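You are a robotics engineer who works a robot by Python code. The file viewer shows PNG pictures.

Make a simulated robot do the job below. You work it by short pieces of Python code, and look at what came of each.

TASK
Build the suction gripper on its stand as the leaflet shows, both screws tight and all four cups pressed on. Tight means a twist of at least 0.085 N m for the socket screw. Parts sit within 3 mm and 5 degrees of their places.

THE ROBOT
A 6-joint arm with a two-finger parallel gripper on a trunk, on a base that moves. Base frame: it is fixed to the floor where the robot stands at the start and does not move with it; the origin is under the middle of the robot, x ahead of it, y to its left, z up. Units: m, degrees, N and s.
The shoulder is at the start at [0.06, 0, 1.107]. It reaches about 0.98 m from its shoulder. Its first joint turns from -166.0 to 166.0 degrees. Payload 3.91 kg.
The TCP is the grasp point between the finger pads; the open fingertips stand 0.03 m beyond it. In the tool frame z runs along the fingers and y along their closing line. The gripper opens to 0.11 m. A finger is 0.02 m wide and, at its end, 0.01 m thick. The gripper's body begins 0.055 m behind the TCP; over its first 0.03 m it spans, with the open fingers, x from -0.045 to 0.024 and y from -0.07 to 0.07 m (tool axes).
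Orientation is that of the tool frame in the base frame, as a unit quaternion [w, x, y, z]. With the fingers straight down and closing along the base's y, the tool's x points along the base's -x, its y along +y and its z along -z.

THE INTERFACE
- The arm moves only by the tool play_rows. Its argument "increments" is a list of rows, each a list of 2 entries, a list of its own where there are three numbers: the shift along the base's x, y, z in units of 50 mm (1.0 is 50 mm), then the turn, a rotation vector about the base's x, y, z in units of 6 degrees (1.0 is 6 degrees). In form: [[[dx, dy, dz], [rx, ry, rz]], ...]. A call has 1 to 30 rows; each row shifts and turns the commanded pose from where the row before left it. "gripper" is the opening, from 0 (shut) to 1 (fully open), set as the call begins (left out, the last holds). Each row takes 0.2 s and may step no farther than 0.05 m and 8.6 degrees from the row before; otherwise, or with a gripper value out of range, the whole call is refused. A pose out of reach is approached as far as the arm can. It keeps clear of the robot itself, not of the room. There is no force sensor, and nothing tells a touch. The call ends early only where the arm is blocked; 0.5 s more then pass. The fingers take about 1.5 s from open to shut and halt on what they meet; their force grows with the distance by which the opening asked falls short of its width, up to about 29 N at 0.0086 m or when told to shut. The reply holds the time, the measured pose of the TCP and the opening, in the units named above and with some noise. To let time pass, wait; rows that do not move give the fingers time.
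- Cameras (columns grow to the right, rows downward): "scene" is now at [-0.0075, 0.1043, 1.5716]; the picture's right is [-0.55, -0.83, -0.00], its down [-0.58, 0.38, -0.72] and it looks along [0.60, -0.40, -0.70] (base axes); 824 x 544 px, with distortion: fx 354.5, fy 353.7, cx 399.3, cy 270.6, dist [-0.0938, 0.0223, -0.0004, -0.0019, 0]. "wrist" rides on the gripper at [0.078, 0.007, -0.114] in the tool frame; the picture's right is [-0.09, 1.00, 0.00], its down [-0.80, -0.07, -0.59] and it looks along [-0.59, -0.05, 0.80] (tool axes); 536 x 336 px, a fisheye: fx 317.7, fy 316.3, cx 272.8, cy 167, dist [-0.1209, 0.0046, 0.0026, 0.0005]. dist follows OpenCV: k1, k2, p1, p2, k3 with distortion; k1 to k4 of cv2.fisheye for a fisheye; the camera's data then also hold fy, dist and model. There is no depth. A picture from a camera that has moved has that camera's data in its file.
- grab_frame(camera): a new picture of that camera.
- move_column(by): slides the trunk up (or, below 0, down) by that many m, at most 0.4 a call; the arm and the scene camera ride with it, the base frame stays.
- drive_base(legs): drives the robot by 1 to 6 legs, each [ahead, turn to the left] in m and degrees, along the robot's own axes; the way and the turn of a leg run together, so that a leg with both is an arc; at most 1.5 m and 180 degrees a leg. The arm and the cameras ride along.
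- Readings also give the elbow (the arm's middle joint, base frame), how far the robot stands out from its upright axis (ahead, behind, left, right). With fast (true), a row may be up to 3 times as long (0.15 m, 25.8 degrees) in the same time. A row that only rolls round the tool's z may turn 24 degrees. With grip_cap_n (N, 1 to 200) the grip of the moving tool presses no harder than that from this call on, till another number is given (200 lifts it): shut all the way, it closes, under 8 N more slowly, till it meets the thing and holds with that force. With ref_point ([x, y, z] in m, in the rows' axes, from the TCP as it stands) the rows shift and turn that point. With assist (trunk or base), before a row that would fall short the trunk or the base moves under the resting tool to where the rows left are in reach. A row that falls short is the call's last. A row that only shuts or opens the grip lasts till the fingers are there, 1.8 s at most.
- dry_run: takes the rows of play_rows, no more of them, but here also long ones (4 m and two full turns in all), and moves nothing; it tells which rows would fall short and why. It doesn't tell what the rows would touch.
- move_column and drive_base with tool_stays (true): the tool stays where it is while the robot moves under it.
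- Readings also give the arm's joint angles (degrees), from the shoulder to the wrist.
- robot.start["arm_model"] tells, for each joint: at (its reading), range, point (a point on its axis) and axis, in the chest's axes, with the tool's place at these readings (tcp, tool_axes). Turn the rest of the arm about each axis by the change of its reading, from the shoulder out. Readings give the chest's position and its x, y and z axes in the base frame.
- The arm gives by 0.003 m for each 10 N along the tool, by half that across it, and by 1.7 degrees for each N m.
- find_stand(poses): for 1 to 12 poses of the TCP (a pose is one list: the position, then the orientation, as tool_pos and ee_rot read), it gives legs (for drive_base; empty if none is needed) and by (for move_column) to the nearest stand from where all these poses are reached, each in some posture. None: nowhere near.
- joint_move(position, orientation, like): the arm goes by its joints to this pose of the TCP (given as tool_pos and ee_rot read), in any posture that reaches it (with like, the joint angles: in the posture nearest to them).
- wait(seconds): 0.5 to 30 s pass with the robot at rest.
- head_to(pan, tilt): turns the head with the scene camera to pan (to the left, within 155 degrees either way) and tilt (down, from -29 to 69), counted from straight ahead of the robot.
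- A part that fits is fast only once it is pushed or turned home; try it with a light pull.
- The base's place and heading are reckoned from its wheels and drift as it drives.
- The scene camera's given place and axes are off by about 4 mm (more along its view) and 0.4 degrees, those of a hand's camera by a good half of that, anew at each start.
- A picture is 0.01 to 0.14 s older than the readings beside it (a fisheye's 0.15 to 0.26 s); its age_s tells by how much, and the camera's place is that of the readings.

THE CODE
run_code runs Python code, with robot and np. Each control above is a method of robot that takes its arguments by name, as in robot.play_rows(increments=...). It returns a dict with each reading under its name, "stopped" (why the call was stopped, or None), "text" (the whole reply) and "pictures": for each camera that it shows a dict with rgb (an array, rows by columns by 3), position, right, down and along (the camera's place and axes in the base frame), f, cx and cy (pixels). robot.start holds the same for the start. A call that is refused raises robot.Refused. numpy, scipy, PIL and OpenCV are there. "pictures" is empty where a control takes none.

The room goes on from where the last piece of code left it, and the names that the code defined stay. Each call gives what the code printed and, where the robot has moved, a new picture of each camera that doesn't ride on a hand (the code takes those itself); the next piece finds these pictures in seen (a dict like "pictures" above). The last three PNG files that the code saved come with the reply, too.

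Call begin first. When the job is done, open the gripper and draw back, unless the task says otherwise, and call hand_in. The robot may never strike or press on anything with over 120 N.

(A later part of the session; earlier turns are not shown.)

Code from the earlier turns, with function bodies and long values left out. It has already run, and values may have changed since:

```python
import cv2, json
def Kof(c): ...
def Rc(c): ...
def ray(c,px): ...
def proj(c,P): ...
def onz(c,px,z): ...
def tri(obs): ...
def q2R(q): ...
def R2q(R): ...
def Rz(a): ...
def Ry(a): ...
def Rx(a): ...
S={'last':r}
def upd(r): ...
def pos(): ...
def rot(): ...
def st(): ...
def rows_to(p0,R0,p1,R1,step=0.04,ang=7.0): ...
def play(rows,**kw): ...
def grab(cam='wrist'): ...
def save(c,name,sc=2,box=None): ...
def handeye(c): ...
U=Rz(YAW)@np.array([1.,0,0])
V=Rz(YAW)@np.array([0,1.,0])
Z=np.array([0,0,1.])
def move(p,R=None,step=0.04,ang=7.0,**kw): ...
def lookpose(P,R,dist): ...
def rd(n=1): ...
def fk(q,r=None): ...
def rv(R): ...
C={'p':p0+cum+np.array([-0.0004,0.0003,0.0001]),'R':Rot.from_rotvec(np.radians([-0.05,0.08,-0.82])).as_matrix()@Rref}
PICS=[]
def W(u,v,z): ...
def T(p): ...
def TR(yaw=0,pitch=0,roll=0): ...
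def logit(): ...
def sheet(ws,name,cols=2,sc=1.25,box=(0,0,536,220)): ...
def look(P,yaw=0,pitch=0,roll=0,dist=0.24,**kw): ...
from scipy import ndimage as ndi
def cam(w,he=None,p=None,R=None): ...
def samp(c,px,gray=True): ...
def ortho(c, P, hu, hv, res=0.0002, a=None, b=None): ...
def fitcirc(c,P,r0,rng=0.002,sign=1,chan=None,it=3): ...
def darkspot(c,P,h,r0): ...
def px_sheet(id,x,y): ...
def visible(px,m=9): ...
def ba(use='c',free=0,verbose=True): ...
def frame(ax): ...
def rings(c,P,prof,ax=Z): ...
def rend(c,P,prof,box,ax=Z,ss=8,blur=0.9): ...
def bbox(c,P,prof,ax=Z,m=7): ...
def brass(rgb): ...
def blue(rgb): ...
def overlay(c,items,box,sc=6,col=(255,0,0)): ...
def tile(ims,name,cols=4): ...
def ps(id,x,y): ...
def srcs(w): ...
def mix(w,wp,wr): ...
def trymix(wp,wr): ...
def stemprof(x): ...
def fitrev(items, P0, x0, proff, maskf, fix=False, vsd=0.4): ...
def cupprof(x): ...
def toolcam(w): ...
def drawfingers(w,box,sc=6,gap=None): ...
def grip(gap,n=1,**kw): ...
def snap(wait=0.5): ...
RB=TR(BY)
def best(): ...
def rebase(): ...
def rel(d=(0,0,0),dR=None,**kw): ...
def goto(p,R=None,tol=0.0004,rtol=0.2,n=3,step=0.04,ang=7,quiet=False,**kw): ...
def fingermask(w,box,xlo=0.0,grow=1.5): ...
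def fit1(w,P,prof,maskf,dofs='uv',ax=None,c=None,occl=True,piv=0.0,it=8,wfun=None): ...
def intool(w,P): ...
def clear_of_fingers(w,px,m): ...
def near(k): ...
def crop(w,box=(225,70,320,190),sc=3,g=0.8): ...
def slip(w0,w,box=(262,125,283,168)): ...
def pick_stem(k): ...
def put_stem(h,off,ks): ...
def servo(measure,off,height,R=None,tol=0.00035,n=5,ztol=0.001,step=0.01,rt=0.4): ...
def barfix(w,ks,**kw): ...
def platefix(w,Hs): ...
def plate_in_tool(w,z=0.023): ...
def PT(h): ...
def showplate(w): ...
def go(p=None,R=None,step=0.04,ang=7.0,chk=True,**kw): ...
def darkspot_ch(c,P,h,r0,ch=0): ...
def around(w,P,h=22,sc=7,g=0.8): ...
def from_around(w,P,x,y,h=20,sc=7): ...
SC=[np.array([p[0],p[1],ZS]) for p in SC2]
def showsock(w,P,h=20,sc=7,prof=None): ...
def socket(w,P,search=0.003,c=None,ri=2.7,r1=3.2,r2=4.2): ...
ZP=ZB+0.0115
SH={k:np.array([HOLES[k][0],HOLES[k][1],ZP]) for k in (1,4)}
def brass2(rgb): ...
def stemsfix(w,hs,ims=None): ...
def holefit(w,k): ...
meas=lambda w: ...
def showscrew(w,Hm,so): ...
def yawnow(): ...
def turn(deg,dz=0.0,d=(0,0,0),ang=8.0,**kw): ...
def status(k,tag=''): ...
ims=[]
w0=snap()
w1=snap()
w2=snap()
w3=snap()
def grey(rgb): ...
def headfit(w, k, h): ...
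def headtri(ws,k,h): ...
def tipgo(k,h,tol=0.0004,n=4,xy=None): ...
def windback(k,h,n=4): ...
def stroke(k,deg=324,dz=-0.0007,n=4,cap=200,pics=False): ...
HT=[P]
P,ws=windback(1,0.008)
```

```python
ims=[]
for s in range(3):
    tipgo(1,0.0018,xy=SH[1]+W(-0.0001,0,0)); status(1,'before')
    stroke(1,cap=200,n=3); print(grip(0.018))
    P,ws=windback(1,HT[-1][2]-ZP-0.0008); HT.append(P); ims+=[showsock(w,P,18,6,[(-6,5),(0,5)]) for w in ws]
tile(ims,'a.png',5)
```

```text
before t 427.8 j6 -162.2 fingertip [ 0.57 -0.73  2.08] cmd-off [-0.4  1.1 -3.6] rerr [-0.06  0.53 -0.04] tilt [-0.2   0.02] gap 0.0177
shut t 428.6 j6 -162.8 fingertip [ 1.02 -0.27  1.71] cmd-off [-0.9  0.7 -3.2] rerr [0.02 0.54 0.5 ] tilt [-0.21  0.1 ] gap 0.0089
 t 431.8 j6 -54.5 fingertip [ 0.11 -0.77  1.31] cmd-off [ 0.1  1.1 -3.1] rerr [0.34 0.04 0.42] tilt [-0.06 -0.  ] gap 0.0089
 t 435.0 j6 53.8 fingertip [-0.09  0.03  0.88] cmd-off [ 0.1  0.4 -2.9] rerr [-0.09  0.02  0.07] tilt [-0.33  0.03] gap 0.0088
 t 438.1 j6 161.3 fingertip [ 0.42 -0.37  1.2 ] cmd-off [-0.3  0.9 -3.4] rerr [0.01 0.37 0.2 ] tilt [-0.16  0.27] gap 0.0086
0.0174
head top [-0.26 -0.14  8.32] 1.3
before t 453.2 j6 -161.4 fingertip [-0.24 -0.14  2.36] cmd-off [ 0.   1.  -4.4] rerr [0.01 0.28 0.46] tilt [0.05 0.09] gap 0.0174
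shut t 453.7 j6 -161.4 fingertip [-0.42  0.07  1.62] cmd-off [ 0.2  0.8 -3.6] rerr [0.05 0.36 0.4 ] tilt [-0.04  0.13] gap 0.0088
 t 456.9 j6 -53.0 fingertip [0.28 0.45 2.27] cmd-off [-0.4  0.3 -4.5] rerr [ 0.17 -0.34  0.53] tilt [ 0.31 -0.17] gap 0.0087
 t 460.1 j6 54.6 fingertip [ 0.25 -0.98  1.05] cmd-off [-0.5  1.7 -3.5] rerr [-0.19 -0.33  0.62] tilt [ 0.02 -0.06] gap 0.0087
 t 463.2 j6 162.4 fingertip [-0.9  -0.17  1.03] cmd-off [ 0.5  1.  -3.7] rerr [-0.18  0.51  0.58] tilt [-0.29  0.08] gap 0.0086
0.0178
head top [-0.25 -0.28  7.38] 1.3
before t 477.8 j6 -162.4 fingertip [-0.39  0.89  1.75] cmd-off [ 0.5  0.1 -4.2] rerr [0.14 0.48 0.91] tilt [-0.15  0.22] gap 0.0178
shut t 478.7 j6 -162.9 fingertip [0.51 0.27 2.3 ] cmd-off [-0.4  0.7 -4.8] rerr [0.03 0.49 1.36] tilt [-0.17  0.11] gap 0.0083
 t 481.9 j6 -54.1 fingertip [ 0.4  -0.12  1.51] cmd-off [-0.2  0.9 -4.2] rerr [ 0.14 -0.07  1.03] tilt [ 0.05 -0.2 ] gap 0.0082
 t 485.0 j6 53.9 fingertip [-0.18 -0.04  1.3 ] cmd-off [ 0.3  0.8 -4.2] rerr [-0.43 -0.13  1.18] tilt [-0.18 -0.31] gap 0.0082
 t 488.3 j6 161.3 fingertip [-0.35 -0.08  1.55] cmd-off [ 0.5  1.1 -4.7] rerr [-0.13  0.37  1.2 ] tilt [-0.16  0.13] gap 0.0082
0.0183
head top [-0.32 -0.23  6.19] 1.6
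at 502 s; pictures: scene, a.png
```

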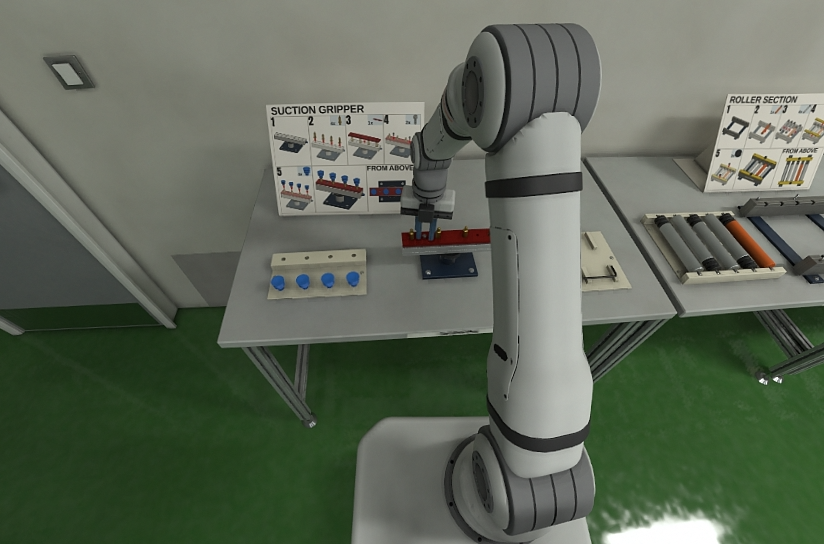

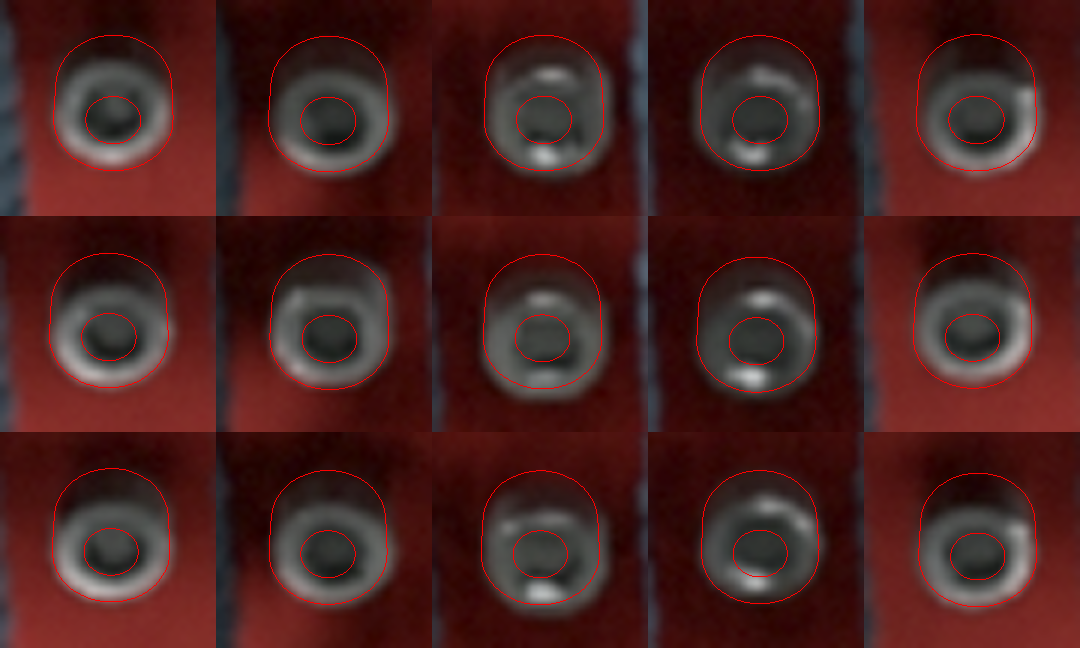

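```python
def stroke2(k,parts=12,deg=324,cap=200,dz=0.0):
    g=grip(0.0,grip_cap_n=cap); j0=S['last']['joint angles'][6]; status(k,'shut'); out=[]; ws=[]
    y0=rv(best()[1]@C['R'].T)[2]
    for i in range(parts):
        turn(-deg/parts,dz/parts); bp,bR=best(); out.append((S['last']['joint angles'][6],rv(bR@C['R'].T)[2]-y0,(bp+bR@np.array([0,0,0.03])-SH[k])[2]*1000,S['last']['finger_gap']*1000)); ws.append(snap(0))
    print(np.round(np.array(out).T,2)); return ws
tipgo(1,0.0014,xy=SH[1]+W(-0.0001,0,0)); status(1,'before')
ws1=stroke2(1); status(1,'end'); print(grip(0.018)); status(1,'open')
P,ws=windback(1,0.0058); HT.append(P)
tile([crop(x,(250,100,295,140),5,0.65) for x in ws1],'a.png',6)
tile([showsock(w,P,18,6,[(-6,5),(0,5)]) for w in ws],'b.png',5)
```

```text
before t 502.8 j6 -162.3 fingertip [-0.06  0.15  1.33] cmd-off [-0.1  1.1 -5.3] rerr [0.07 0.19 1.45] tilt [0.14 0.15] gap 0.0183
shut t 503.6 j6 -162.3 fingertip [-0.25  0.36  0.62] cmd-off [ 0.   0.9 -4.6] rerr [0.11 0.27 1.4 ] tilt [0.06 0.19] gap 0.0089
[[-135.1  -108.3   -80.8   -54.4   -27.2     0.1    27.4    54.3    81.    107.9   134.9   162.3 ]
 [  -0.2     0.05   -0.32    0.12    0.07   -0.25   -0.24   -0.16    0.11   -0.13    0.24   -0.16]
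 [   0.59    0.56    0.53    0.88    0.94    0.64    0.9     0.9     0.64    0.68    0.9     1.31]
 [   8.8     8.8     8.8     8.8     8.8     8.8     8.5     8.      8.1     8.4     8.8     8.4 ]]
end t 517.1 j6 162.3 fingertip [ 0.2  -0.53  1.31] cmd-off [-0.4  1.6 -5.3] rerr [-0.39  0.1   1.24] tilt [ 0.12 -0.13] gap 0.0084
0.0183
open t 517.8 j6 162.5 fingertip [-0.78  0.4   0.21] cmd-off [ 0.6  0.6 -4.2] rerr [-0.4   0.17  1.16] tilt [ 0.05 -0.15] gap 0.0183
head top [-0.58 -0.15  5.3 ] 1.5
at 531 s; pictures: scene, a.png, b.png
```

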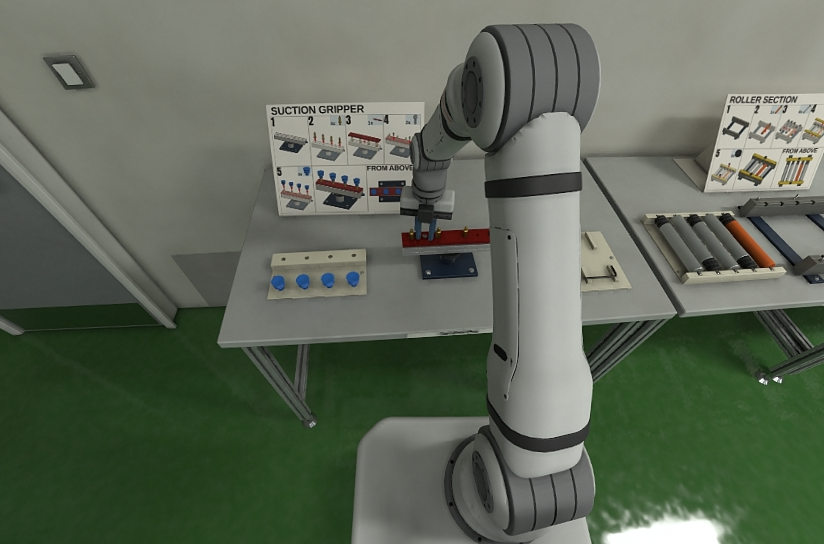

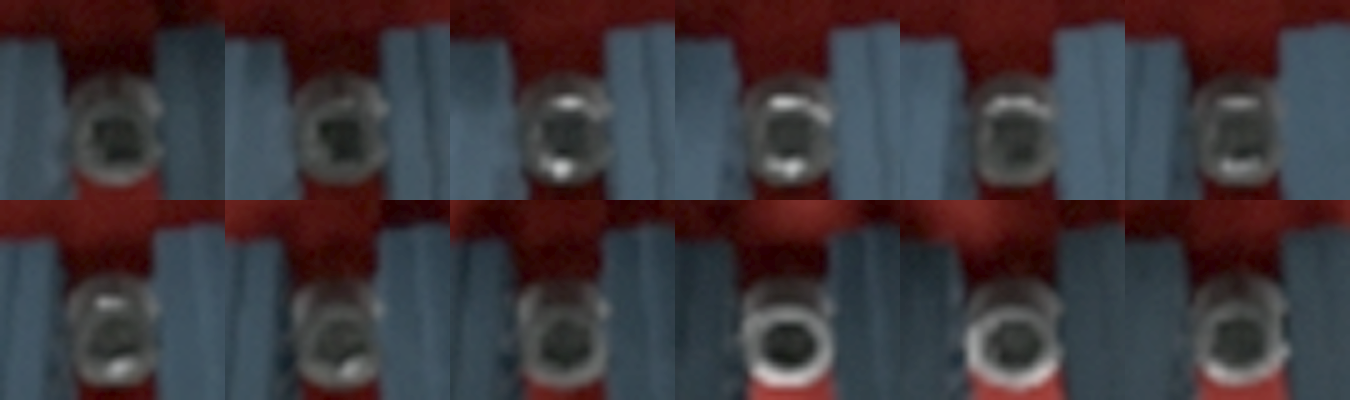

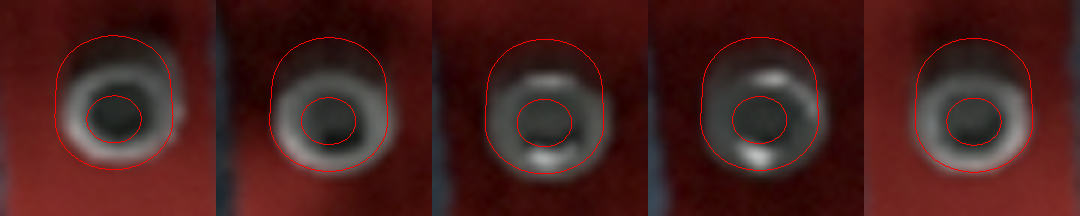

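```python
def hexharm(w,k,h,ret=False):
    c=cam(w); P=socket(w,SH[k]+Z*h,0.0025,ri=2.6,r1=3.2,r2=4.5)
    an=np.linspace(0,2*np.pi,72,endpoint=False); rs=np.linspace(0.0022,0.0033,8)
    D=np.cos(an)[:,None]*U+np.sin(an)[:,None]*V
    px=proj(c,(P+D[:,None,:]*rs[None,:,None]).reshape(-1,3))
    g=np.log(c['rgb'][...,1:].astype(np.float32).mean(2)+4)
    I=ndi.map_coordinates(g,[px[:,1],px[:,0]],order=3).reshape(72,-1).mean(1)
    z=-(I*np.exp(6j*an)).mean()   # phase/6 = direction of a corner
    return z
# windback groups in PICS: consecutive pictures with open fingers
grp=[];cur=[]
for w in PICS[160:]:
    if 0.016<w['gap']<0.02 and abs(T(w['bp'])[1]+0.095)<0.01: cur.append(w)
    elif cur: grp.append(cur);cur=[]
if cur: grp.append(cur)
allw=[w for g in grp for w in g]; print([w['id'] for w in allw],len(HT))
allw=allw[-5*len(HT):]
for i in range(len(HT)):
    zs=np.array([hexharm(w,1,HT[i][2]-ZP) for w in allw[5*i:5*i+5]])
    print(i,np.round(np.degrees(np.angle(zs))/6%60,0),np.round(np.abs(zs)*100,1),'mean',round(np.degrees(np.angle(zs.mean()))/6%60,1),round(abs(zs.mean())*100,1))
zs=np.array([hexharm(w,1,0.0058) for w in ws1]); print(np.round(np.degrees(np.angle(zs))/6%60,0),np.round(np.abs(zs)*100,1))
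```

```text
[172, 173, 174, 175, 176, 177, 178, 179, 180, 181, 182, 183, 184, 185, 186, 187, 188, 189, 190, 191, 192, 193, 194, 195, 196, 197, 210, 211, 212, 213, 214] 6
0 [39. 43. 32. 42. 55.] [0.6 0.7 3.7 5.  0.5] mean 39.0 1.7
1 [18. 23. 19. 17. 46.] [0.8 1.3 1.1 0.7 0.7] mean 20.6 0.6
2 [52. 24. 17. 60. 57.] [1.9 0.9 3.2 2.3 0.8] mean 5.4 0.7
3 [34. 38. 38. 45. 52.] [1.1 1.1 3.1 3.2 1.4] mean 41.8 1.7
4 [20. 28. 26. 53. 17.] [1.6 1.7 4.3 2.3 0.6] mean 25.1 1.1
5 [13. 28. 16. 50. 21.] [1.4 1.  2.5 0.7 1.1] mean 17.5 0.9
[ 2. 36. 52. 37. 25. 47. 14.  5. 49. 48. 23. 12.] [3.6 2.7 1.1 3.5 1.1 2.4 1.9 2.3 2.7 1.2 1.  2.8]
at 531 s; pictures: none, as the robot has not moved
```

```python
def sweep(k,h,to,n=14):
    ws=[snap()]; tot=S['last']['joint angles'][6]-to
    for i in range(n): turn(tot/n); ws.append(snap(0))
    return ws
def report(ws,k,h):
    P,e=headtri(ws,k,h); zs=np.array([hexharm(w,k,h) for w in ws]); m=zs.mean()
    print('head top',np.round(T(P-SH[k])*1000,2),'hex',round(np.degrees(np.angle(m))/6%60,1),'amp',round(abs(m)*100,2),'+-',round(np.abs(zs-m).std()*100/np.sqrt(len(zs))*1.5,2))
    return P
def avgview(ws,k,h):
    acc=0
    for w in ws:
        P=socket(w,SH[k]+Z*h,0.0025,ri=2.6,r1=3.2,r2=4.5); im=np.log(ortho(cam(w),P,0.007,0.007,0.00005).astype(np.float32)[...,1:].mean(2)+4); acc=acc+im
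    acc/=len(ws); acc=acc+1.5*(acc-cv2.GaussianBlur(acc,(0,0),14)); a=np.clip((acc-np.percentile(acc,20))/(acc.max()-np.percentile(acc,20)),0,1)
    return np.repeat((a*255).astype(np.uint8)[...,None],3,2)
tipgo(1,0.0025,xy=SH[1]); rebase()
A=sweep(1,0.0055,165)+sweep(1,0.0055,-165); report(A[:15],1,0.0055); report(A[15:],1,0.0055); report(A,1,0.0055)
tipgo(1,0.0014,xy=SH[1]+W(-0.0001,0,0)); status(1,'before')
ws1=stroke2(1,deg=330); status(1,'end'); print(grip(0.018)); status(1,'open'); tipgo(1,0.0025,xy=SH[1],n=1)
B=sweep(1,0.0055,-165,20); report(B,1,0.0055)
tile([avgview(A[:15],1,0.0055),avgview(A[15:],1,0.0055),avgview(B,1,0.0055)],'a.png')
```

```text
head top [-0.33 -0.11  5.42] hex 17.2 amp 1.25 +- 0.44
head top [-0.36 -0.21  5.4 ] hex 24.2 amp 1.45 +- 0.42
head top [-0.35 -0.16  5.41] hex 20.9 amp 1.26 +- 0.3
before t 561.3 j6 -164.5 fingertip [-0.01  0.03  1.47] cmd-off [-0.4  1.1 -0.4] rerr [ 0.01  0.42 -0.38] tilt [-0.25  0.18] gap 0.0183
shut t 562.1 j6 -164.5 fingertip [-0.32 -0.02  1.21] cmd-off [-0.1  1.1 -0.2] rerr [-0.01  0.41 -0.35] tilt [-0.25  0.15] gap 0.0089
[[-136.6  -109.4   -81.7   -54.3   -26.1     1.1    28.9    55.8    82.9   110.7   138.    165.7 ]
 [  -0.05   -0.05    0.12    0.24   -0.23   -0.02   -0.2     0.07    0.01   -0.13    0.05   -0.05]
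 [   1.21    0.89    0.87    1.2     1.55    1.22    1.13    1.47    2.07    2.16    1.76    0.86]
 [   8.5     8.6     8.6     8.5     8.7     8.4     9.      8.5     8.9     8.5     8.6     8.4 ]]
end t 576.6 j6 165.7 fingertip [-0.48 -0.32  0.86] cmd-off [0.1 1.4 0.2] rerr [-0.18  0.27 -0.4 ] tilt [-0.21  0.04] gap 0.0084
0.0178
open t 577.4 j6 165.6 fingertip [ 0.44 -0.03  0.04] cmd-off [-0.8  1.1  1. ] rerr [-0.19  0.3  -0.33] tilt [-0.24  0.03] gap 0.0178
head top [-0.24 -0.1   5.35] hex 8.3 amp 1.35 +- 0.43
at 600 s; pictures: scene, a.png
```

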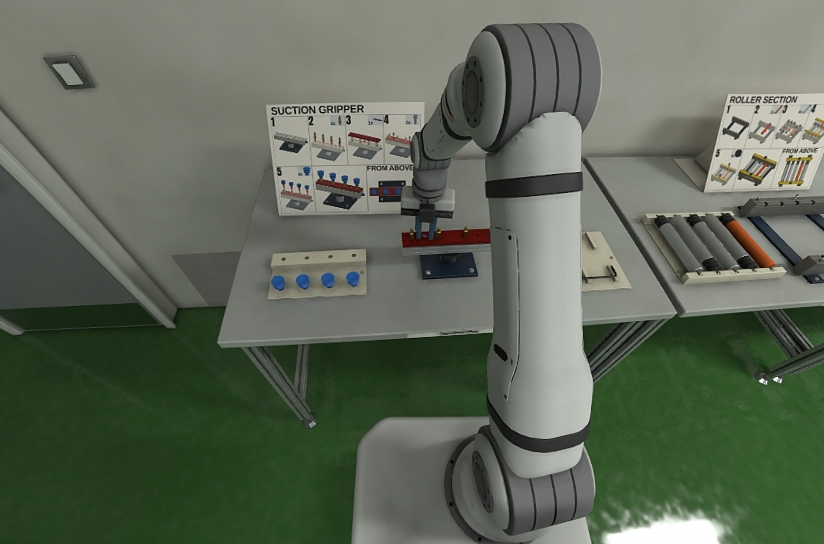

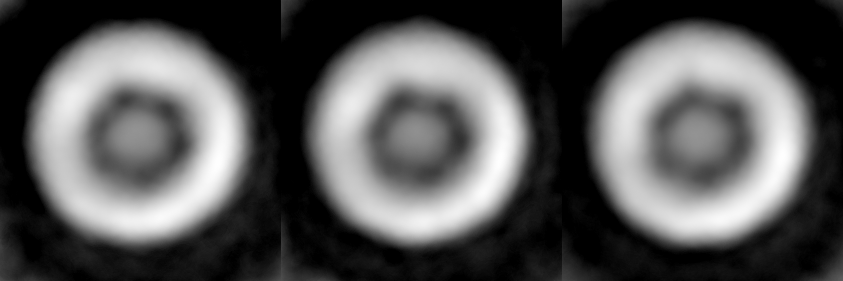

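```python
turn(-165); tipgo(1,0.0012,xy=SH[1]); rebase(); status(1,'before')
grip(0.0,grip_cap_n=200); status(1,'shut'); w0=snap(); zt0=best()[0][2]; zc0=C['p'][2]; ims=[crop(w0,(250,100,295,140),5,0.65)]
for i in range(7):
    rel(Z*0.0015,quiet=True,chk=False); w=snap(); dz=w['bp'][2]-zt0; lag=C['p'][2]-zc0-dz
    print('cmd',round((C['p'][2]-zc0)*1000,1),'rose',round(dz*1000,2),'force N',round(lag/0.0003,1),'gap',w['gap'],slip(w0,w,(264,116,281,139))); ims.append(crop(w,(250,100,295,140),5,0.65))
    if dz>0.002: break
rel(-Z*(C['p'][2]-best()[0][2]),quiet=True,chk=False); status(1,'relaxed'); print(grip(0.018)); status(1,'open')
tile(ims,'a.png',4)
```

```text
before t 604.9 j6 0.7 fingertip [ 0.32 -0.12  1.16] cmd-off [0. 0. 0.] rerr [0. 0. 0.] tilt [-0.08 -0.4 ] gap 0.0178
shut t 605.7 j6 0.7 fingertip [ 0.83 -0.32  0.76] cmd-off [-0.5  0.2  0.4] rerr [-0.05 -0.01  0.05] tilt [-0.07 -0.45] gap 0.0086
cmd 1.5 rose 0.64 force N 2.9 gap 0.0086 (np.float64(0.0), np.float64(0.0), 0.97)
cmd 3.0 rose 0.69 force N 7.7 gap 0.0086 (np.float64(0.0), np.float64(0.0), 0.99)
cmd 4.5 rose 0.48 force N 13.4 gap 0.0086 (np.float64(0.0), np.float64(0.0), 0.96)
cmd 6.0 rose 0.8 force N 17.3 gap 0.0086 (np.float64(0.0), np.float64(0.0), 0.94)
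cmd 7.5 rose 2.7 force N 16.0 gap 0.0079 (np.float64(0.0), np.float64(-2.0), 0.84)
relaxed t 611.0 j6 0.6 fingertip [0.14 0.04 2.91] cmd-off [ 0.2 -0.1  0.3] rerr [0.03 0.01 0.07] tilt [-0.08 -0.37] gap 0.0078
0.0175
open t 612.2 j6 1.1 fingertip [0.19 0.09 3.68] cmd-off [ 0.2 -0.2 -0.5] rerr [ 0.05 -0.1  -0.42] tilt [ 0.02 -0.35] gap 0.0175
at 612 s; pictures: scene, a.png
```

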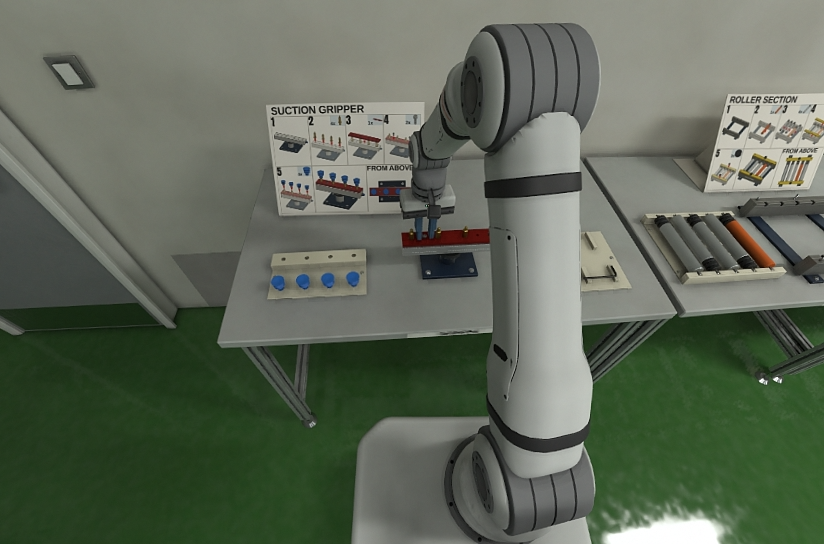

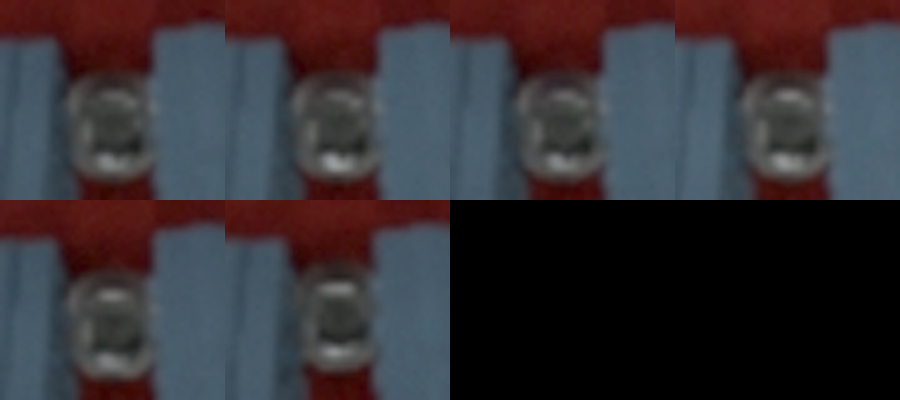

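```python
rel(Z*0.06,step=0.015); rebase()
goto([*best()[0][:2],1.045],RB,n=1,tol=0.005,quiet=True)
goto([SC[1][0],SC[1][1],1.045],RB,n=1,tol=0.005,quiet=True); print(grip(0.02))
goto(SC[1]+Z*0.04,RB,n=2)
w,Pm,e=servo(lambda w:socket(w,SC[1]),np.array([0.0002,0,0.024]),0,tol=0.0004,n=7,ztol=0.0006)
print(T(Pm-SC[1])*1000,intool(w,Pm))
print('gap',grip(0.0,grip_cap_n=20)); w0=snap(); print(intool(w0,socket(w0,SC[1])))
rel(Z*0.005,quiet=True); w1=snap(); rel(Z*0.015,step=0.005,quiet=True); w2=snap(); rel(Z*0.03,step=0.01,quiet=True); w3=snap()
bx=(245,80,300,145)
tile([crop(x,bx,6,0.7) for x in (w,w0,w1,w2,w3)],'a.png',5); print(S['last']['finger_gap'])
SCP=[(0,2.4),(0.6,3),(16,3),(16,5),(21.5,5),(22,4.5)]
soff=np.array([0.0002,0.0,0.0458]); tile(showscrew(w3,w3['bp']+w3['bR']@soff,soff),'b.png')
```

```text
t 613.5 cmd(uvz mm) [ 659.2  -94.5 1038.4] err [-0.5 -1.3  2.3] rerr [ 0.03 -0.04 -0.37] gap 0.0175
0.0197
t 619.2 at [ 594.6 -447.6  915.7] err [0.6 0.2 0.1] [ 0.06  0.11 -0.19] tries 2 cmd-off [ 0.6 -0.7  0.1] gap 0.0197
  servo 0 err [ 1.45 -0.3  15.7 ] rot [0.07 0.11 0.21]
  servo 1 err [-0.21  0.13  1.41] rot [0.03 0.11 0.22]
  servo 2 err [ 0.39 -0.07 -0.42] rot [0.04 0.09 0.22]
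[-1.   0.2  0. ] [ 0.5836  0.0935 23.5772]
gap 0.0087
[ 0.5688  0.9698 23.6969]
0.0087
at 628 s; pictures: scene, a.png, b.png
```

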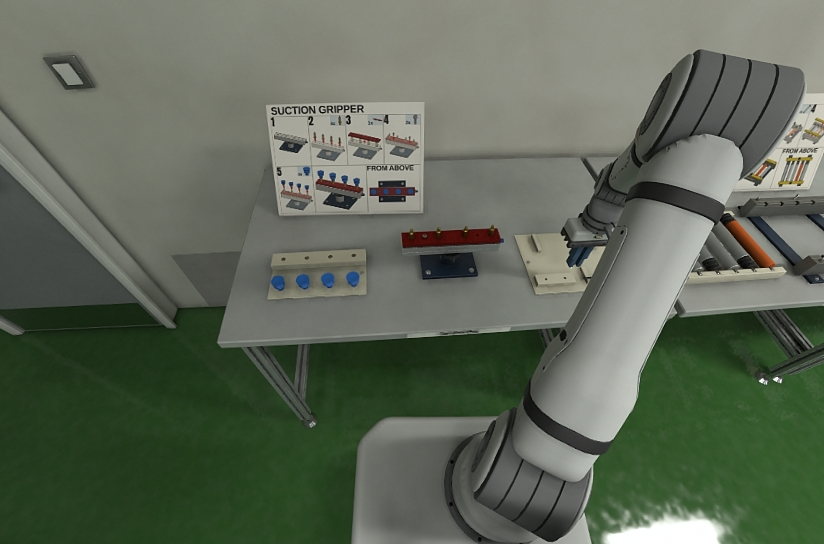

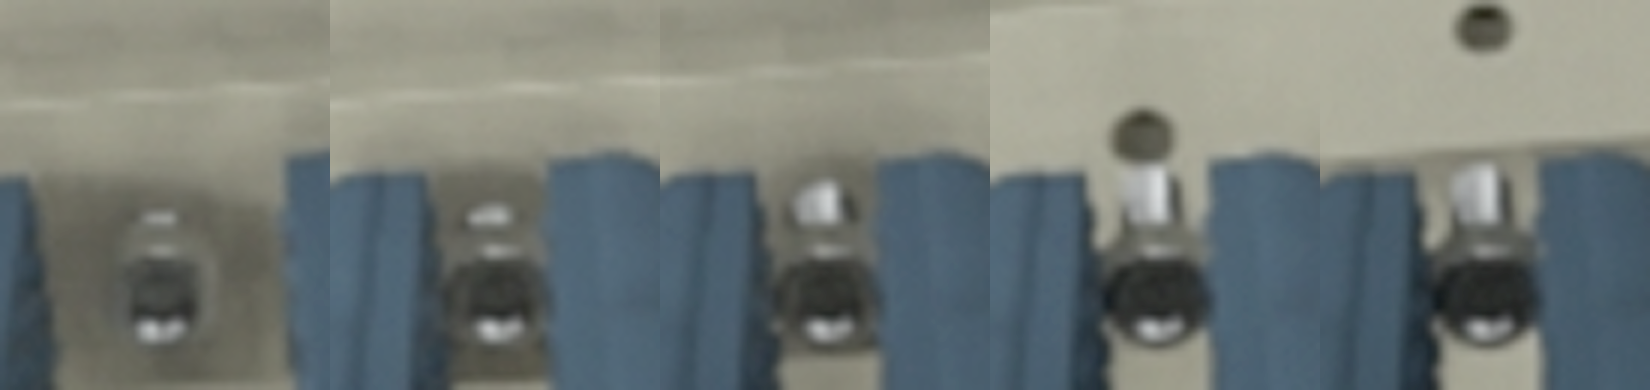

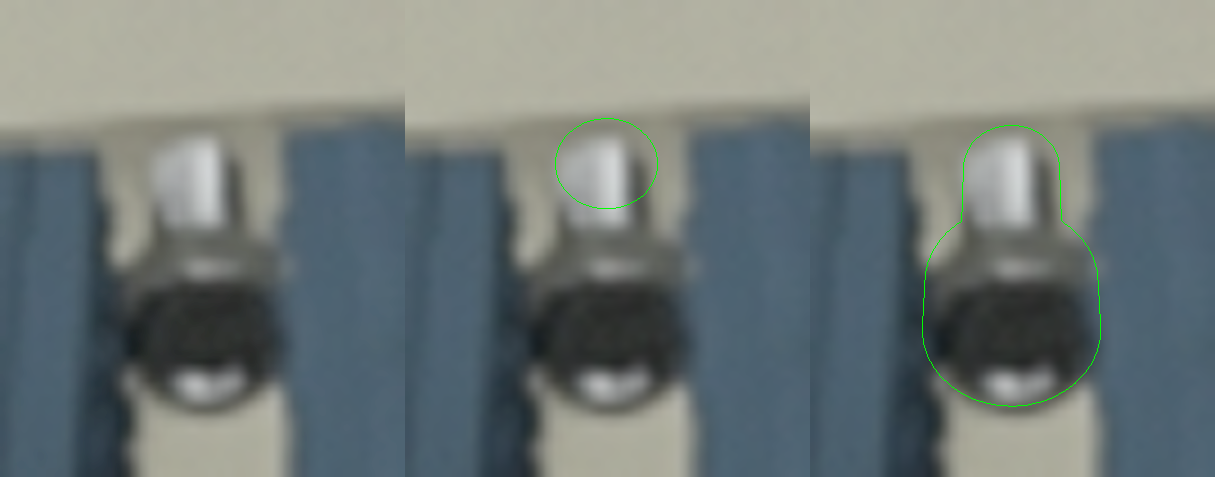

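```python
soff=np.array([0.0004,0.0,0.0455]); k=4
goto([*best()[0][:2],1.045],n=1,tol=0.005,quiet=True)
p=SH[k]-RB@soff
goto([p[0],p[1],1.045],n=1,tol=0.005,quiet=True); goto(p+Z*0.018,n=2,step=0.015)
w=snap(); d=stemsfix(w,[3,5]); print(T(d)*1000); P,r_,e=holefit(w,k); print(T(P-SH[k])*1000,r_,e)
dH=P-SH[k]-d.mean(0); print('dH',T(dH)*1000)
meas=lambda w:SH[4]+stemsfix(w,[3,5]).mean(0)+dH
w,Hm,e=servo(meas,soff,0.003,tol=0.00035,n=7)
tile(showscrew(w,Hm,soff),'a.png')
assert np.abs(T(e)[:2]).max()<0.0007
wr=w; z0=(C['p']-w['bp'])[2]; ims=[]
for i,dz in enumerate((0.002,0.002,0.002,0.003,0.003,0.002,0.001,0.001,0.001,0.001)):
    rel(-Z*dz-np.array([e[0],e[1],0])*(0.6 if i<2 else 0.3),quiet=True)
    w=snap(); e=w['bp']+w['bR']@soff-meas(w); lag=(C['p']-w['bp'])[2]-z0
    print(np.round(T(e)*1000,2),'lag',round(lag*1000,1)); ims.append(crop(w,(250,92,295,145),6,0.65))
    if lag<-0.0016 or e[2]<-0.0138: break
tile(ims,'b.png',5)
```

```text
t 631.6 at [ 667.2 -222.5 1008.3] err [ 0.8  0.3 -0.3] [-0.08 -0.22  0.1 ] tries 2 cmd-off [-0.6 -1.1  0.8] gap 0.0087
[[-0.3353  0.6018  0.    ]
 [-0.3141  0.6159  0.    ]]
[0.107  0.8188 0.    ] 0.0033048941855961635 0.17476213043065747
dH [0.4317 0.21   0.    ]
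  servo 0 err [ 1.46 -0.58 14.68] rot [-0.09 -0.22  0.1 ]
  servo 1 err [-0.06  0.47 -0.55] rot [-0.09 -0.22  0.11]
  servo 2 err [-0.21 -0.61  1.02] rot [-0.1  -0.27  0.1 ]
  servo 3 err [0.23 0.43 0.35] rot [-0.08 -0.21  0.12]
  servo 4 err [-0.95 -0.56  0.44] rot [-0.08 -0.28  0.11]
  servo 5 err [-0.12 -0.09  0.13] rot [-0.08 -0.28  0.18]
[ 0.24 -0.13  1.21] lag -0.1
[-0.5  -0.19 -0.76] lag -0.1
[ 0.34  0.89 -3.06] lag 0.2
[ 0.36 -0.08 -5.36] lag -0.5
[ 0.23 -0.21 -9.19] lag 0.3
[ -0.32  -0.47 -10.2 ] lag -0.7
[ -0.26  -0.47 -10.2 ] lag -1.7
at 645 s; pictures: scene, a.png, b.png
```

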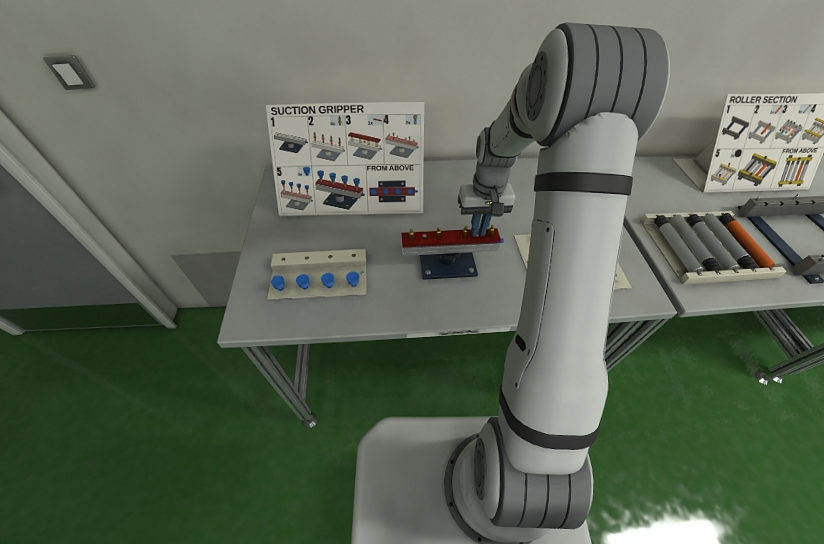

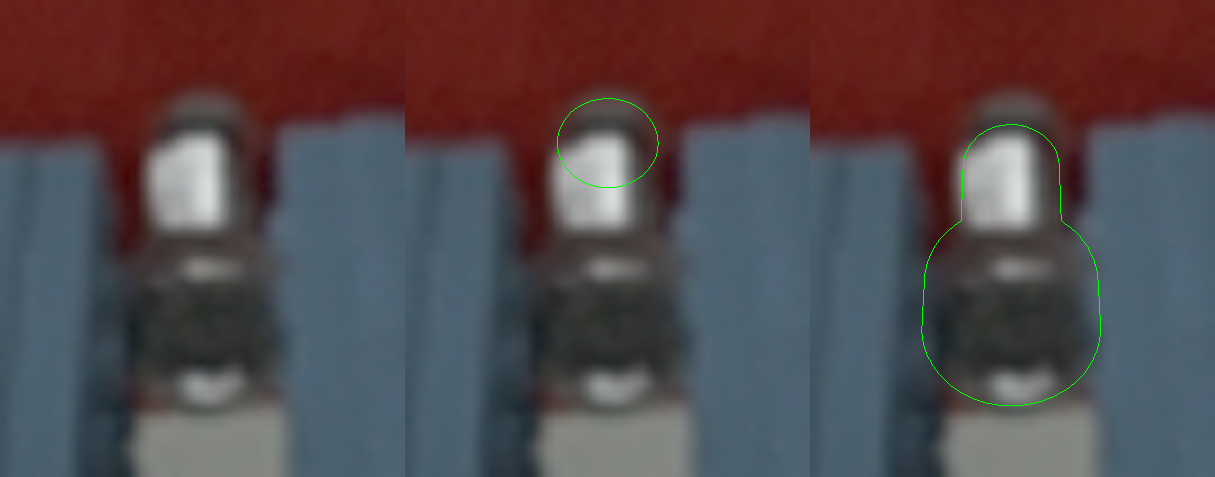

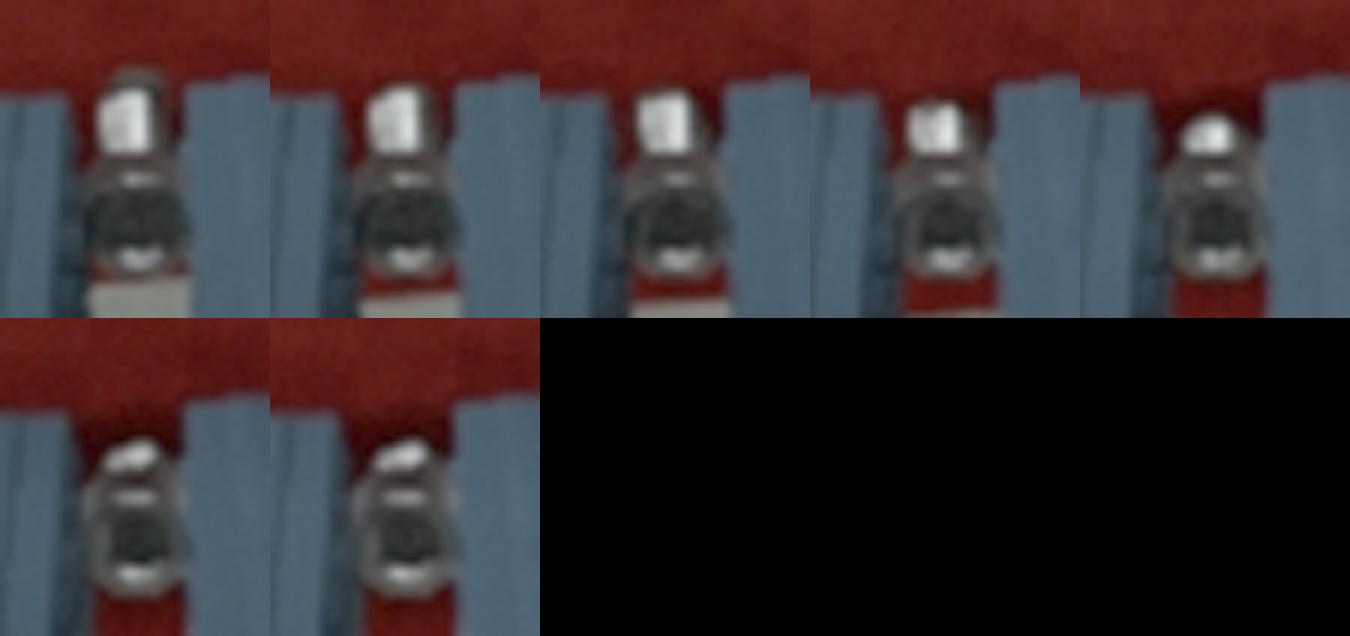

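```python
status(4,'start'); ims=[]
tot=S['last']['joint angles'][6]+162
for a in (tot/2,tot/2):
    turn(a,-0.0003); status(4); ims.append(crop(snap(),(250,92,295,145),5,0.65))
for a in (-81,)*4:
    turn(a,-0.00025); status(4); ims.append(crop(snap(),(250,92,295,145),5,0.65))
tile(ims,'a.png',6)
lag=(C['p']-best()[0])[2]-z0; print('lag',lag)
rel(Z*(0.002-lag),quiet=True); status(4,'pull'); rel(-Z*0.002,quiet=True); status(4)
```

```text
start t 645.4 j6 -7.4 fingertip [0.58 0.5  5.48] cmd-off [-0.2 -0.7 -1.3] rerr [-0.12 -0.28  0.13] tilt [ 0.34 -0.25] gap 0.0086
 t 647.9 j6 -85.1 fingertip [0.77 1.53 4.15] cmd-off [-0.5 -1.6 -0.2] rerr [ 0.01 -0.03  0.18] tilt [0.18 0.04] gap 0.0091
 t 650.7 j6 -162.3 fingertip [-0.59  0.92  3.86] cmd-off [ 0.6 -1.1 -0.2] rerr [-0.3   0.26  0.33] tilt [-0.26 -0.15] gap 0.0089
 t 653.7 j6 -81.6 fingertip [0.57 2.13 4.15] cmd-off [-0.4 -2.1 -0.8] rerr [0.2  0.25 0.25] tilt [-0.1   0.22] gap 0.0088
 t 656.7 j6 -0.3 fingertip [1.38 0.8  3.21] cmd-off [-1.2 -1.1 -0.1] rerr [-0.16 -0.01  0.53] tilt [ 0.05 -0.3 ] gap 0.0088
 t 660.0 j6 81.1 fingertip [0.23 0.1  3.58] cmd-off [ 0.  -0.4 -0.7] rerr [-0.22 -0.31  0.04] tilt [ 0.17 -0.29] gap 0.0091
 t 663.0 j6 161.7 fingertip [0.49 0.61 3.29] cmd-off [-0.4 -0.8 -0.7] rerr [-0.24  0.07  0.26] tilt [-0.15 -0.12] gap 0.009
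lag -0.001611982567814696
pull t 663.8 j6 161.6 fingertip [0.13 0.85 3.6 ] cmd-off [-0.  -1.   2.6] rerr [-0.18  0.03  0.31] tilt [-0.12 -0.06] gap 0.0089
 t 664.2 j6 161.6 fingertip [0.39 0.84 3.66] cmd-off [-0.2 -1.   0.6] rerr [-0.18 -0.04  0.31] tilt [-0.05 -0.06] gap 0.0089
at 664 s; pictures: scene, a.png
```

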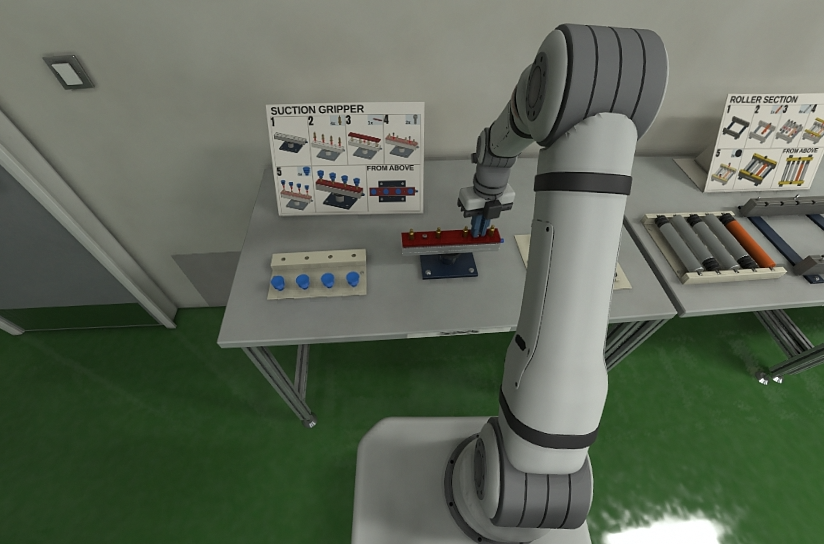

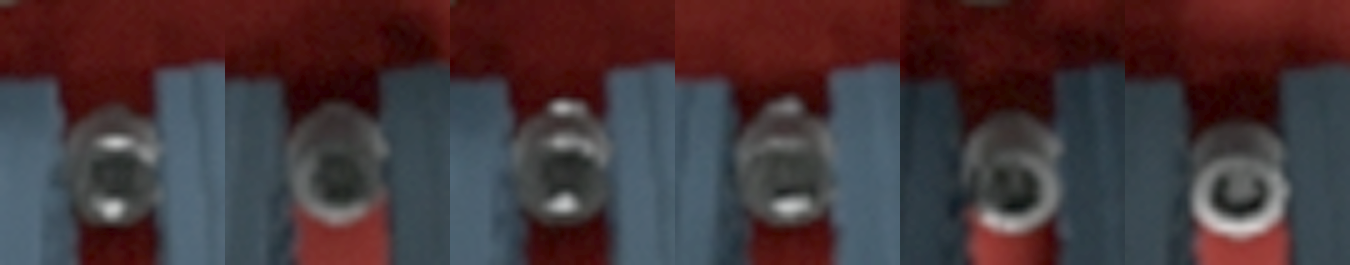

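```python
print(grip(0.018)); P,ws=windback(4,0.0095); HT4=[P]; ims=[showsock(w,P,18,5,[(-6,5),(0,5)]) for w in ws]
for s in range(5):
    h=HT4[-1][2]-ZP
    XY4=np.mean(HT4,0)+W(0.00025,0.0001,0)
    tipgo(4,max(0.0015,h-0.0062),xy=XY4); status(4,'before')
    stroke(4,cap=200,n=3,dz=-0.0007 if h>0.007 else -0.0002); print(grip(0.018))
    P,ws=windback(4,max(0.0054,h-0.0009)); HT4.append(P); ims+=[showsock(w,P,18,5,[(-6,5),(0,5)]) for w in ws]
tile(ims,'a.png',5)
```

```text
0.0178
head top [-0.05  0.45 10.  ] 0.9
before t 680.0 j6 -162.0 fingertip [0.32 0.27 4.24] cmd-off [ 0.1 -1.2 -2.4] rerr [-0.23  0.13  0.2 ] tilt [-0.12 -0.08] gap 0.0178
shut t 680.8 j6 -162.0 fingertip [0.52 0.32 3.49] cmd-off [-0.1 -1.2 -1.6] rerr [-0.23  0.13  0.2 ] tilt [-0.12 -0.08] gap 0.0089
 t 684.0 j6 -54.3 fingertip [-0.07  0.44  2.83] cmd-off [ 0.6 -1.2 -1.2] rerr [0.2  0.04 0.22] tilt [0.1  0.15] gap 0.0089
 t 687.1 j6 54.3 fingertip [0.37 0.78 2.79] cmd-off [ 0.1 -1.8 -1.4] rerr [-0.1  -0.07  0.17] tilt [-0.02 -0.22] gap 0.0089
 t 690.6 j6 161.8 fingertip [0.55 0.57 3.13] cmd-off [-0.2 -1.4 -2. ] rerr [-0.09  0.11  0.35] tilt [-0.2   0.03] gap 0.0088
0.0178
head top [0.07 0.18 8.87] 1.5
before t 706.9 j6 -162.0 fingertip [0.45 0.98 3.05] cmd-off [ 0.2 -1.3 -3.2] rerr [-0.13  0.33  0.45] tilt [-0.33  0.02] gap 0.0178
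shut t 707.7 j6 -162.0 fingertip [-0.17  0.4   2.81] cmd-off [ 0.8 -0.8 -2.9] rerr [-0.12  0.4   0.37] tilt [-0.4   0.02] gap 0.0083
 t 710.9 j6 -54.5 fingertip [0.94 1.06 1.96] cmd-off [ 0.  -1.2 -2.3] rerr [0.42 0.   0.36] tilt [0.14 0.37] gap 0.0083
 t 714.0 j6 54.6 fingertip [ 0.32 -0.2   2.2 ] cmd-off [ 0.7 -0.4 -2.8] rerr [-0.26 -0.44  0.23] tilt [ 0.35 -0.38] gap 0.0083
 t 717.6 j6 161.8 fingertip [-0.5  -0.02  1.57] cmd-off [ 1.4 -0.3 -2.4] rerr [-0.05 -0.07  0.42] tilt [-0.02  0.08] gap 0.0082
0.0186
head top [0.15 0.5  7.81] 1.0
before t 733.3 j6 -161.6 fingertip [-0.07  0.15  0.56] cmd-off [ 0.6 -1.5 -2. ] rerr [-0.4   0.35  0.56] tilt [-0.34 -0.25] gap 0.0186
shut t 734.5 j6 -161.5 fingertip [-0.4   0.3   0.51] cmd-off [ 0.8 -1.7 -2. ] rerr [-0.42  0.45  0.49] tilt [-0.45 -0.27] gap 0.009
 t 737.7 j6 -54.5 fingertip [0.07 0.34 0.51] cmd-off [ 0.5 -1.3 -2.2] rerr [0.49 0.39 0.48] tilt [-0.25  0.44] gap 0.0086
 t 741.4 j6 54.2 fingertip [0.23 0.39 0.78] cmd-off [ 0.3 -1.7 -2.7] rerr [-0.06  0.09  0.68] tilt [-0.18 -0.19] gap 0.0083
 t 744.7 j6 161.9 fingertip [ 0.11 -0.04  0.78] cmd-off [ 0.5 -1.3 -2.9] rerr [-0.27  0.09  0.81] tilt [-0.17 -0.15] gap 0.0083
0.0185
head top [-0.01  0.4   6.97] 1.3
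before t 761.3 j6 -161.4 fingertip [-0.08  0.98  1.79] cmd-off [ 0.6 -0.8 -4.3] rerr [-0.41  0.17  0.43] tilt [-0.17 -0.26] gap 0.0185
shut t 762.1 j6 -162.1 fingertip [-0.65  1.07  1.01] cmd-off [ 1.1 -0.6 -3.6] rerr [0.08 0.28 0.42] tilt [-0.28  0.23] gap 0.009
 t 765.3 j6 -54.3 fingertip [1.01 1.35 0.99] cmd-off [-0.2 -0.9 -3.6] rerr [ 0.24 -0.25  0.62] tilt [0.39 0.19] gap 0.009
 t 768.4 j6 54.3 fingertip [ 0.58 -0.16  0.84] cmd-off [ 0.2  0.4 -3.5] rerr [-0.06 -0.43  0.42] tilt [ 0.35 -0.18] gap 0.009
 t 771.5 j6 162.2 fingertip [-0.17  0.21  0.21] cmd-off [ 0.6  0.1 -3. ] rerr [-0.15  0.25  0.47] tilt [-0.34 -0.03] gap 0.009
0.018
head top [0.09 0.2  6.08] 1.0
before t 786.7 j6 -162.4 fingertip [-0.67 -0.11  1.7 ] cmd-off [ 0.3  0.2 -4.2] rerr [-0.    0.21  0.89] tilt [-0.21  0.14] gap 0.018
shut t 787.4 j6 -162.4 fingertip [-0.4   0.4   1.13] cmd-off [ 0.  -0.2 -3.6] rerr [0.05 0.28 0.84] tilt [-0.28  0.2 ] gap 0.0089
 t 790.6 j6 -54.8 fingertip [0.35 1.16 1.55] cmd-off [-0.6 -0.9 -4.1] rerr [0.44 0.15 1.02] tilt [-0.01  0.4 ] gap 0.0088
 t 793.7 j6 54.4 fingertip [ 0.37 -0.18  1.01] cmd-off [-0.3  0.  -3.6] rerr [-0.25 -0.55  0.85] tilt [ 0.46 -0.36] gap 0.0088
 t 796.8 j6 161.9 fingertip [0.26 0.53 1.17] cmd-off [-0.6 -0.5 -3.8] rerr [-0.26  0.13  1.08] tilt [-0.22 -0.14] gap 0.0085
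0.0183
head top [-0.02  0.39  5.51] 1.1
at 810 s; pictures: scene, a.png
```

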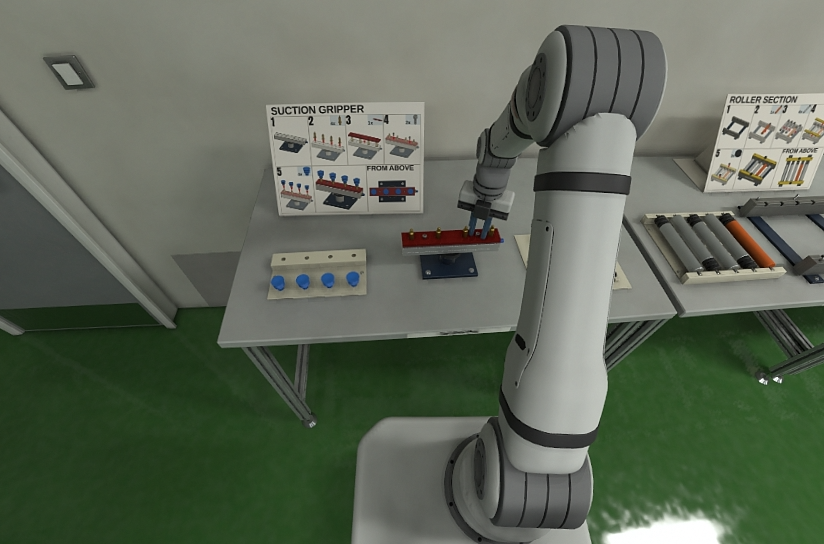

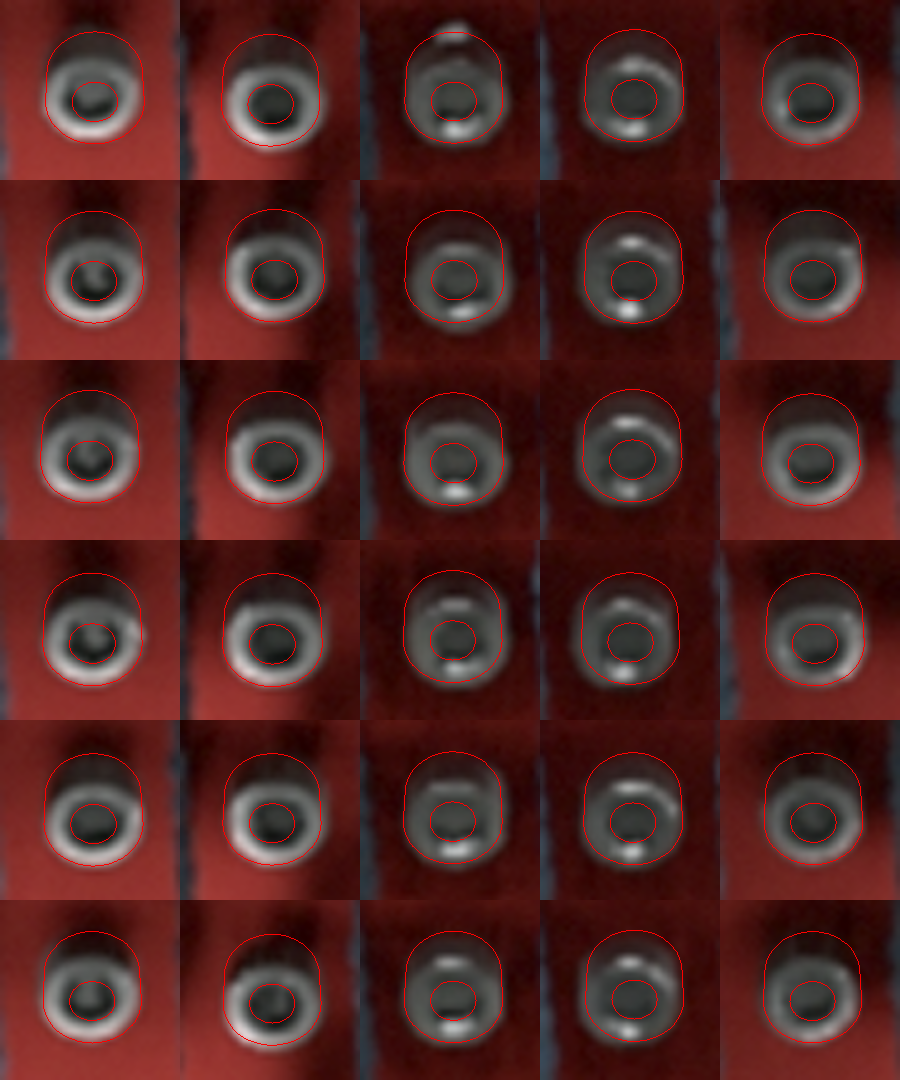

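```python
XY4=np.mean(HT4,0)+W(0.00025,0.0001,0)
tipgo(4,0.0015,xy=XY4); rebase(); ws1=stroke2(4,deg=324); print(grip(0.018)); tipgo(4,0.0025,xy=XY4,n=2)
B4=sweep(4,0.0055,-165,24); report(B4,4,0.0055)
B4b=sweep(4,0.0055,160,24); report(B4b,4,0.0055); report(B4+B4b,4,0.0055)
turn(160); rel(Z*0.06,step=0.015); rebase()
tile([avgview(B4,4,0.0055),avgview(B4b,4,0.0055),avgview(B4+B4b,4,0.0055),avgview(B,1,0.0055)],'a.png')
```

```text
shut t 812.2 j6 -162.4 fingertip [0.05 0.72 1.43] cmd-off [-0.  -0.6 -0.2] rerr [ 0.08  0.02 -0.05] tilt [-0.31  0.31] gap 0.0088
[[-135.5  -108.2   -81.5   -54.6   -27.3    -0.2    26.8    53.8    81.4   107.8   134.8   162.  ]
 [   0.16   -0.01    0.18    0.3     0.04    0.14   -0.13    0.17    0.03    0.19    0.08    0.04]
 [   1.21    1.84    1.46    1.43    1.08    1.05    0.68    1.03    0.61    0.67    0.72    0.34]
 [   8.4     8.9     8.5     8.7     8.7     8.7     8.7     8.3     9.1     8.5     8.7     8.5 ]]
0.0187
head top [0.13 0.3  5.35] hex 3.3 amp 1.39 +- 0.29
head top [0.18 0.39 5.17] hex 57.0 amp 1.67 +- 0.45
head top [0.16 0.34 5.26] hex 59.9 amp 1.44 +- 0.28
t 872.9 cmd(uvz mm) [ 666.4 -222.7 1038.4] err [-0.4  1.   0.3] rerr [-0.08  0.2  -0.32] gap 0.0187
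at 873 s; pictures: scene, a.png
```

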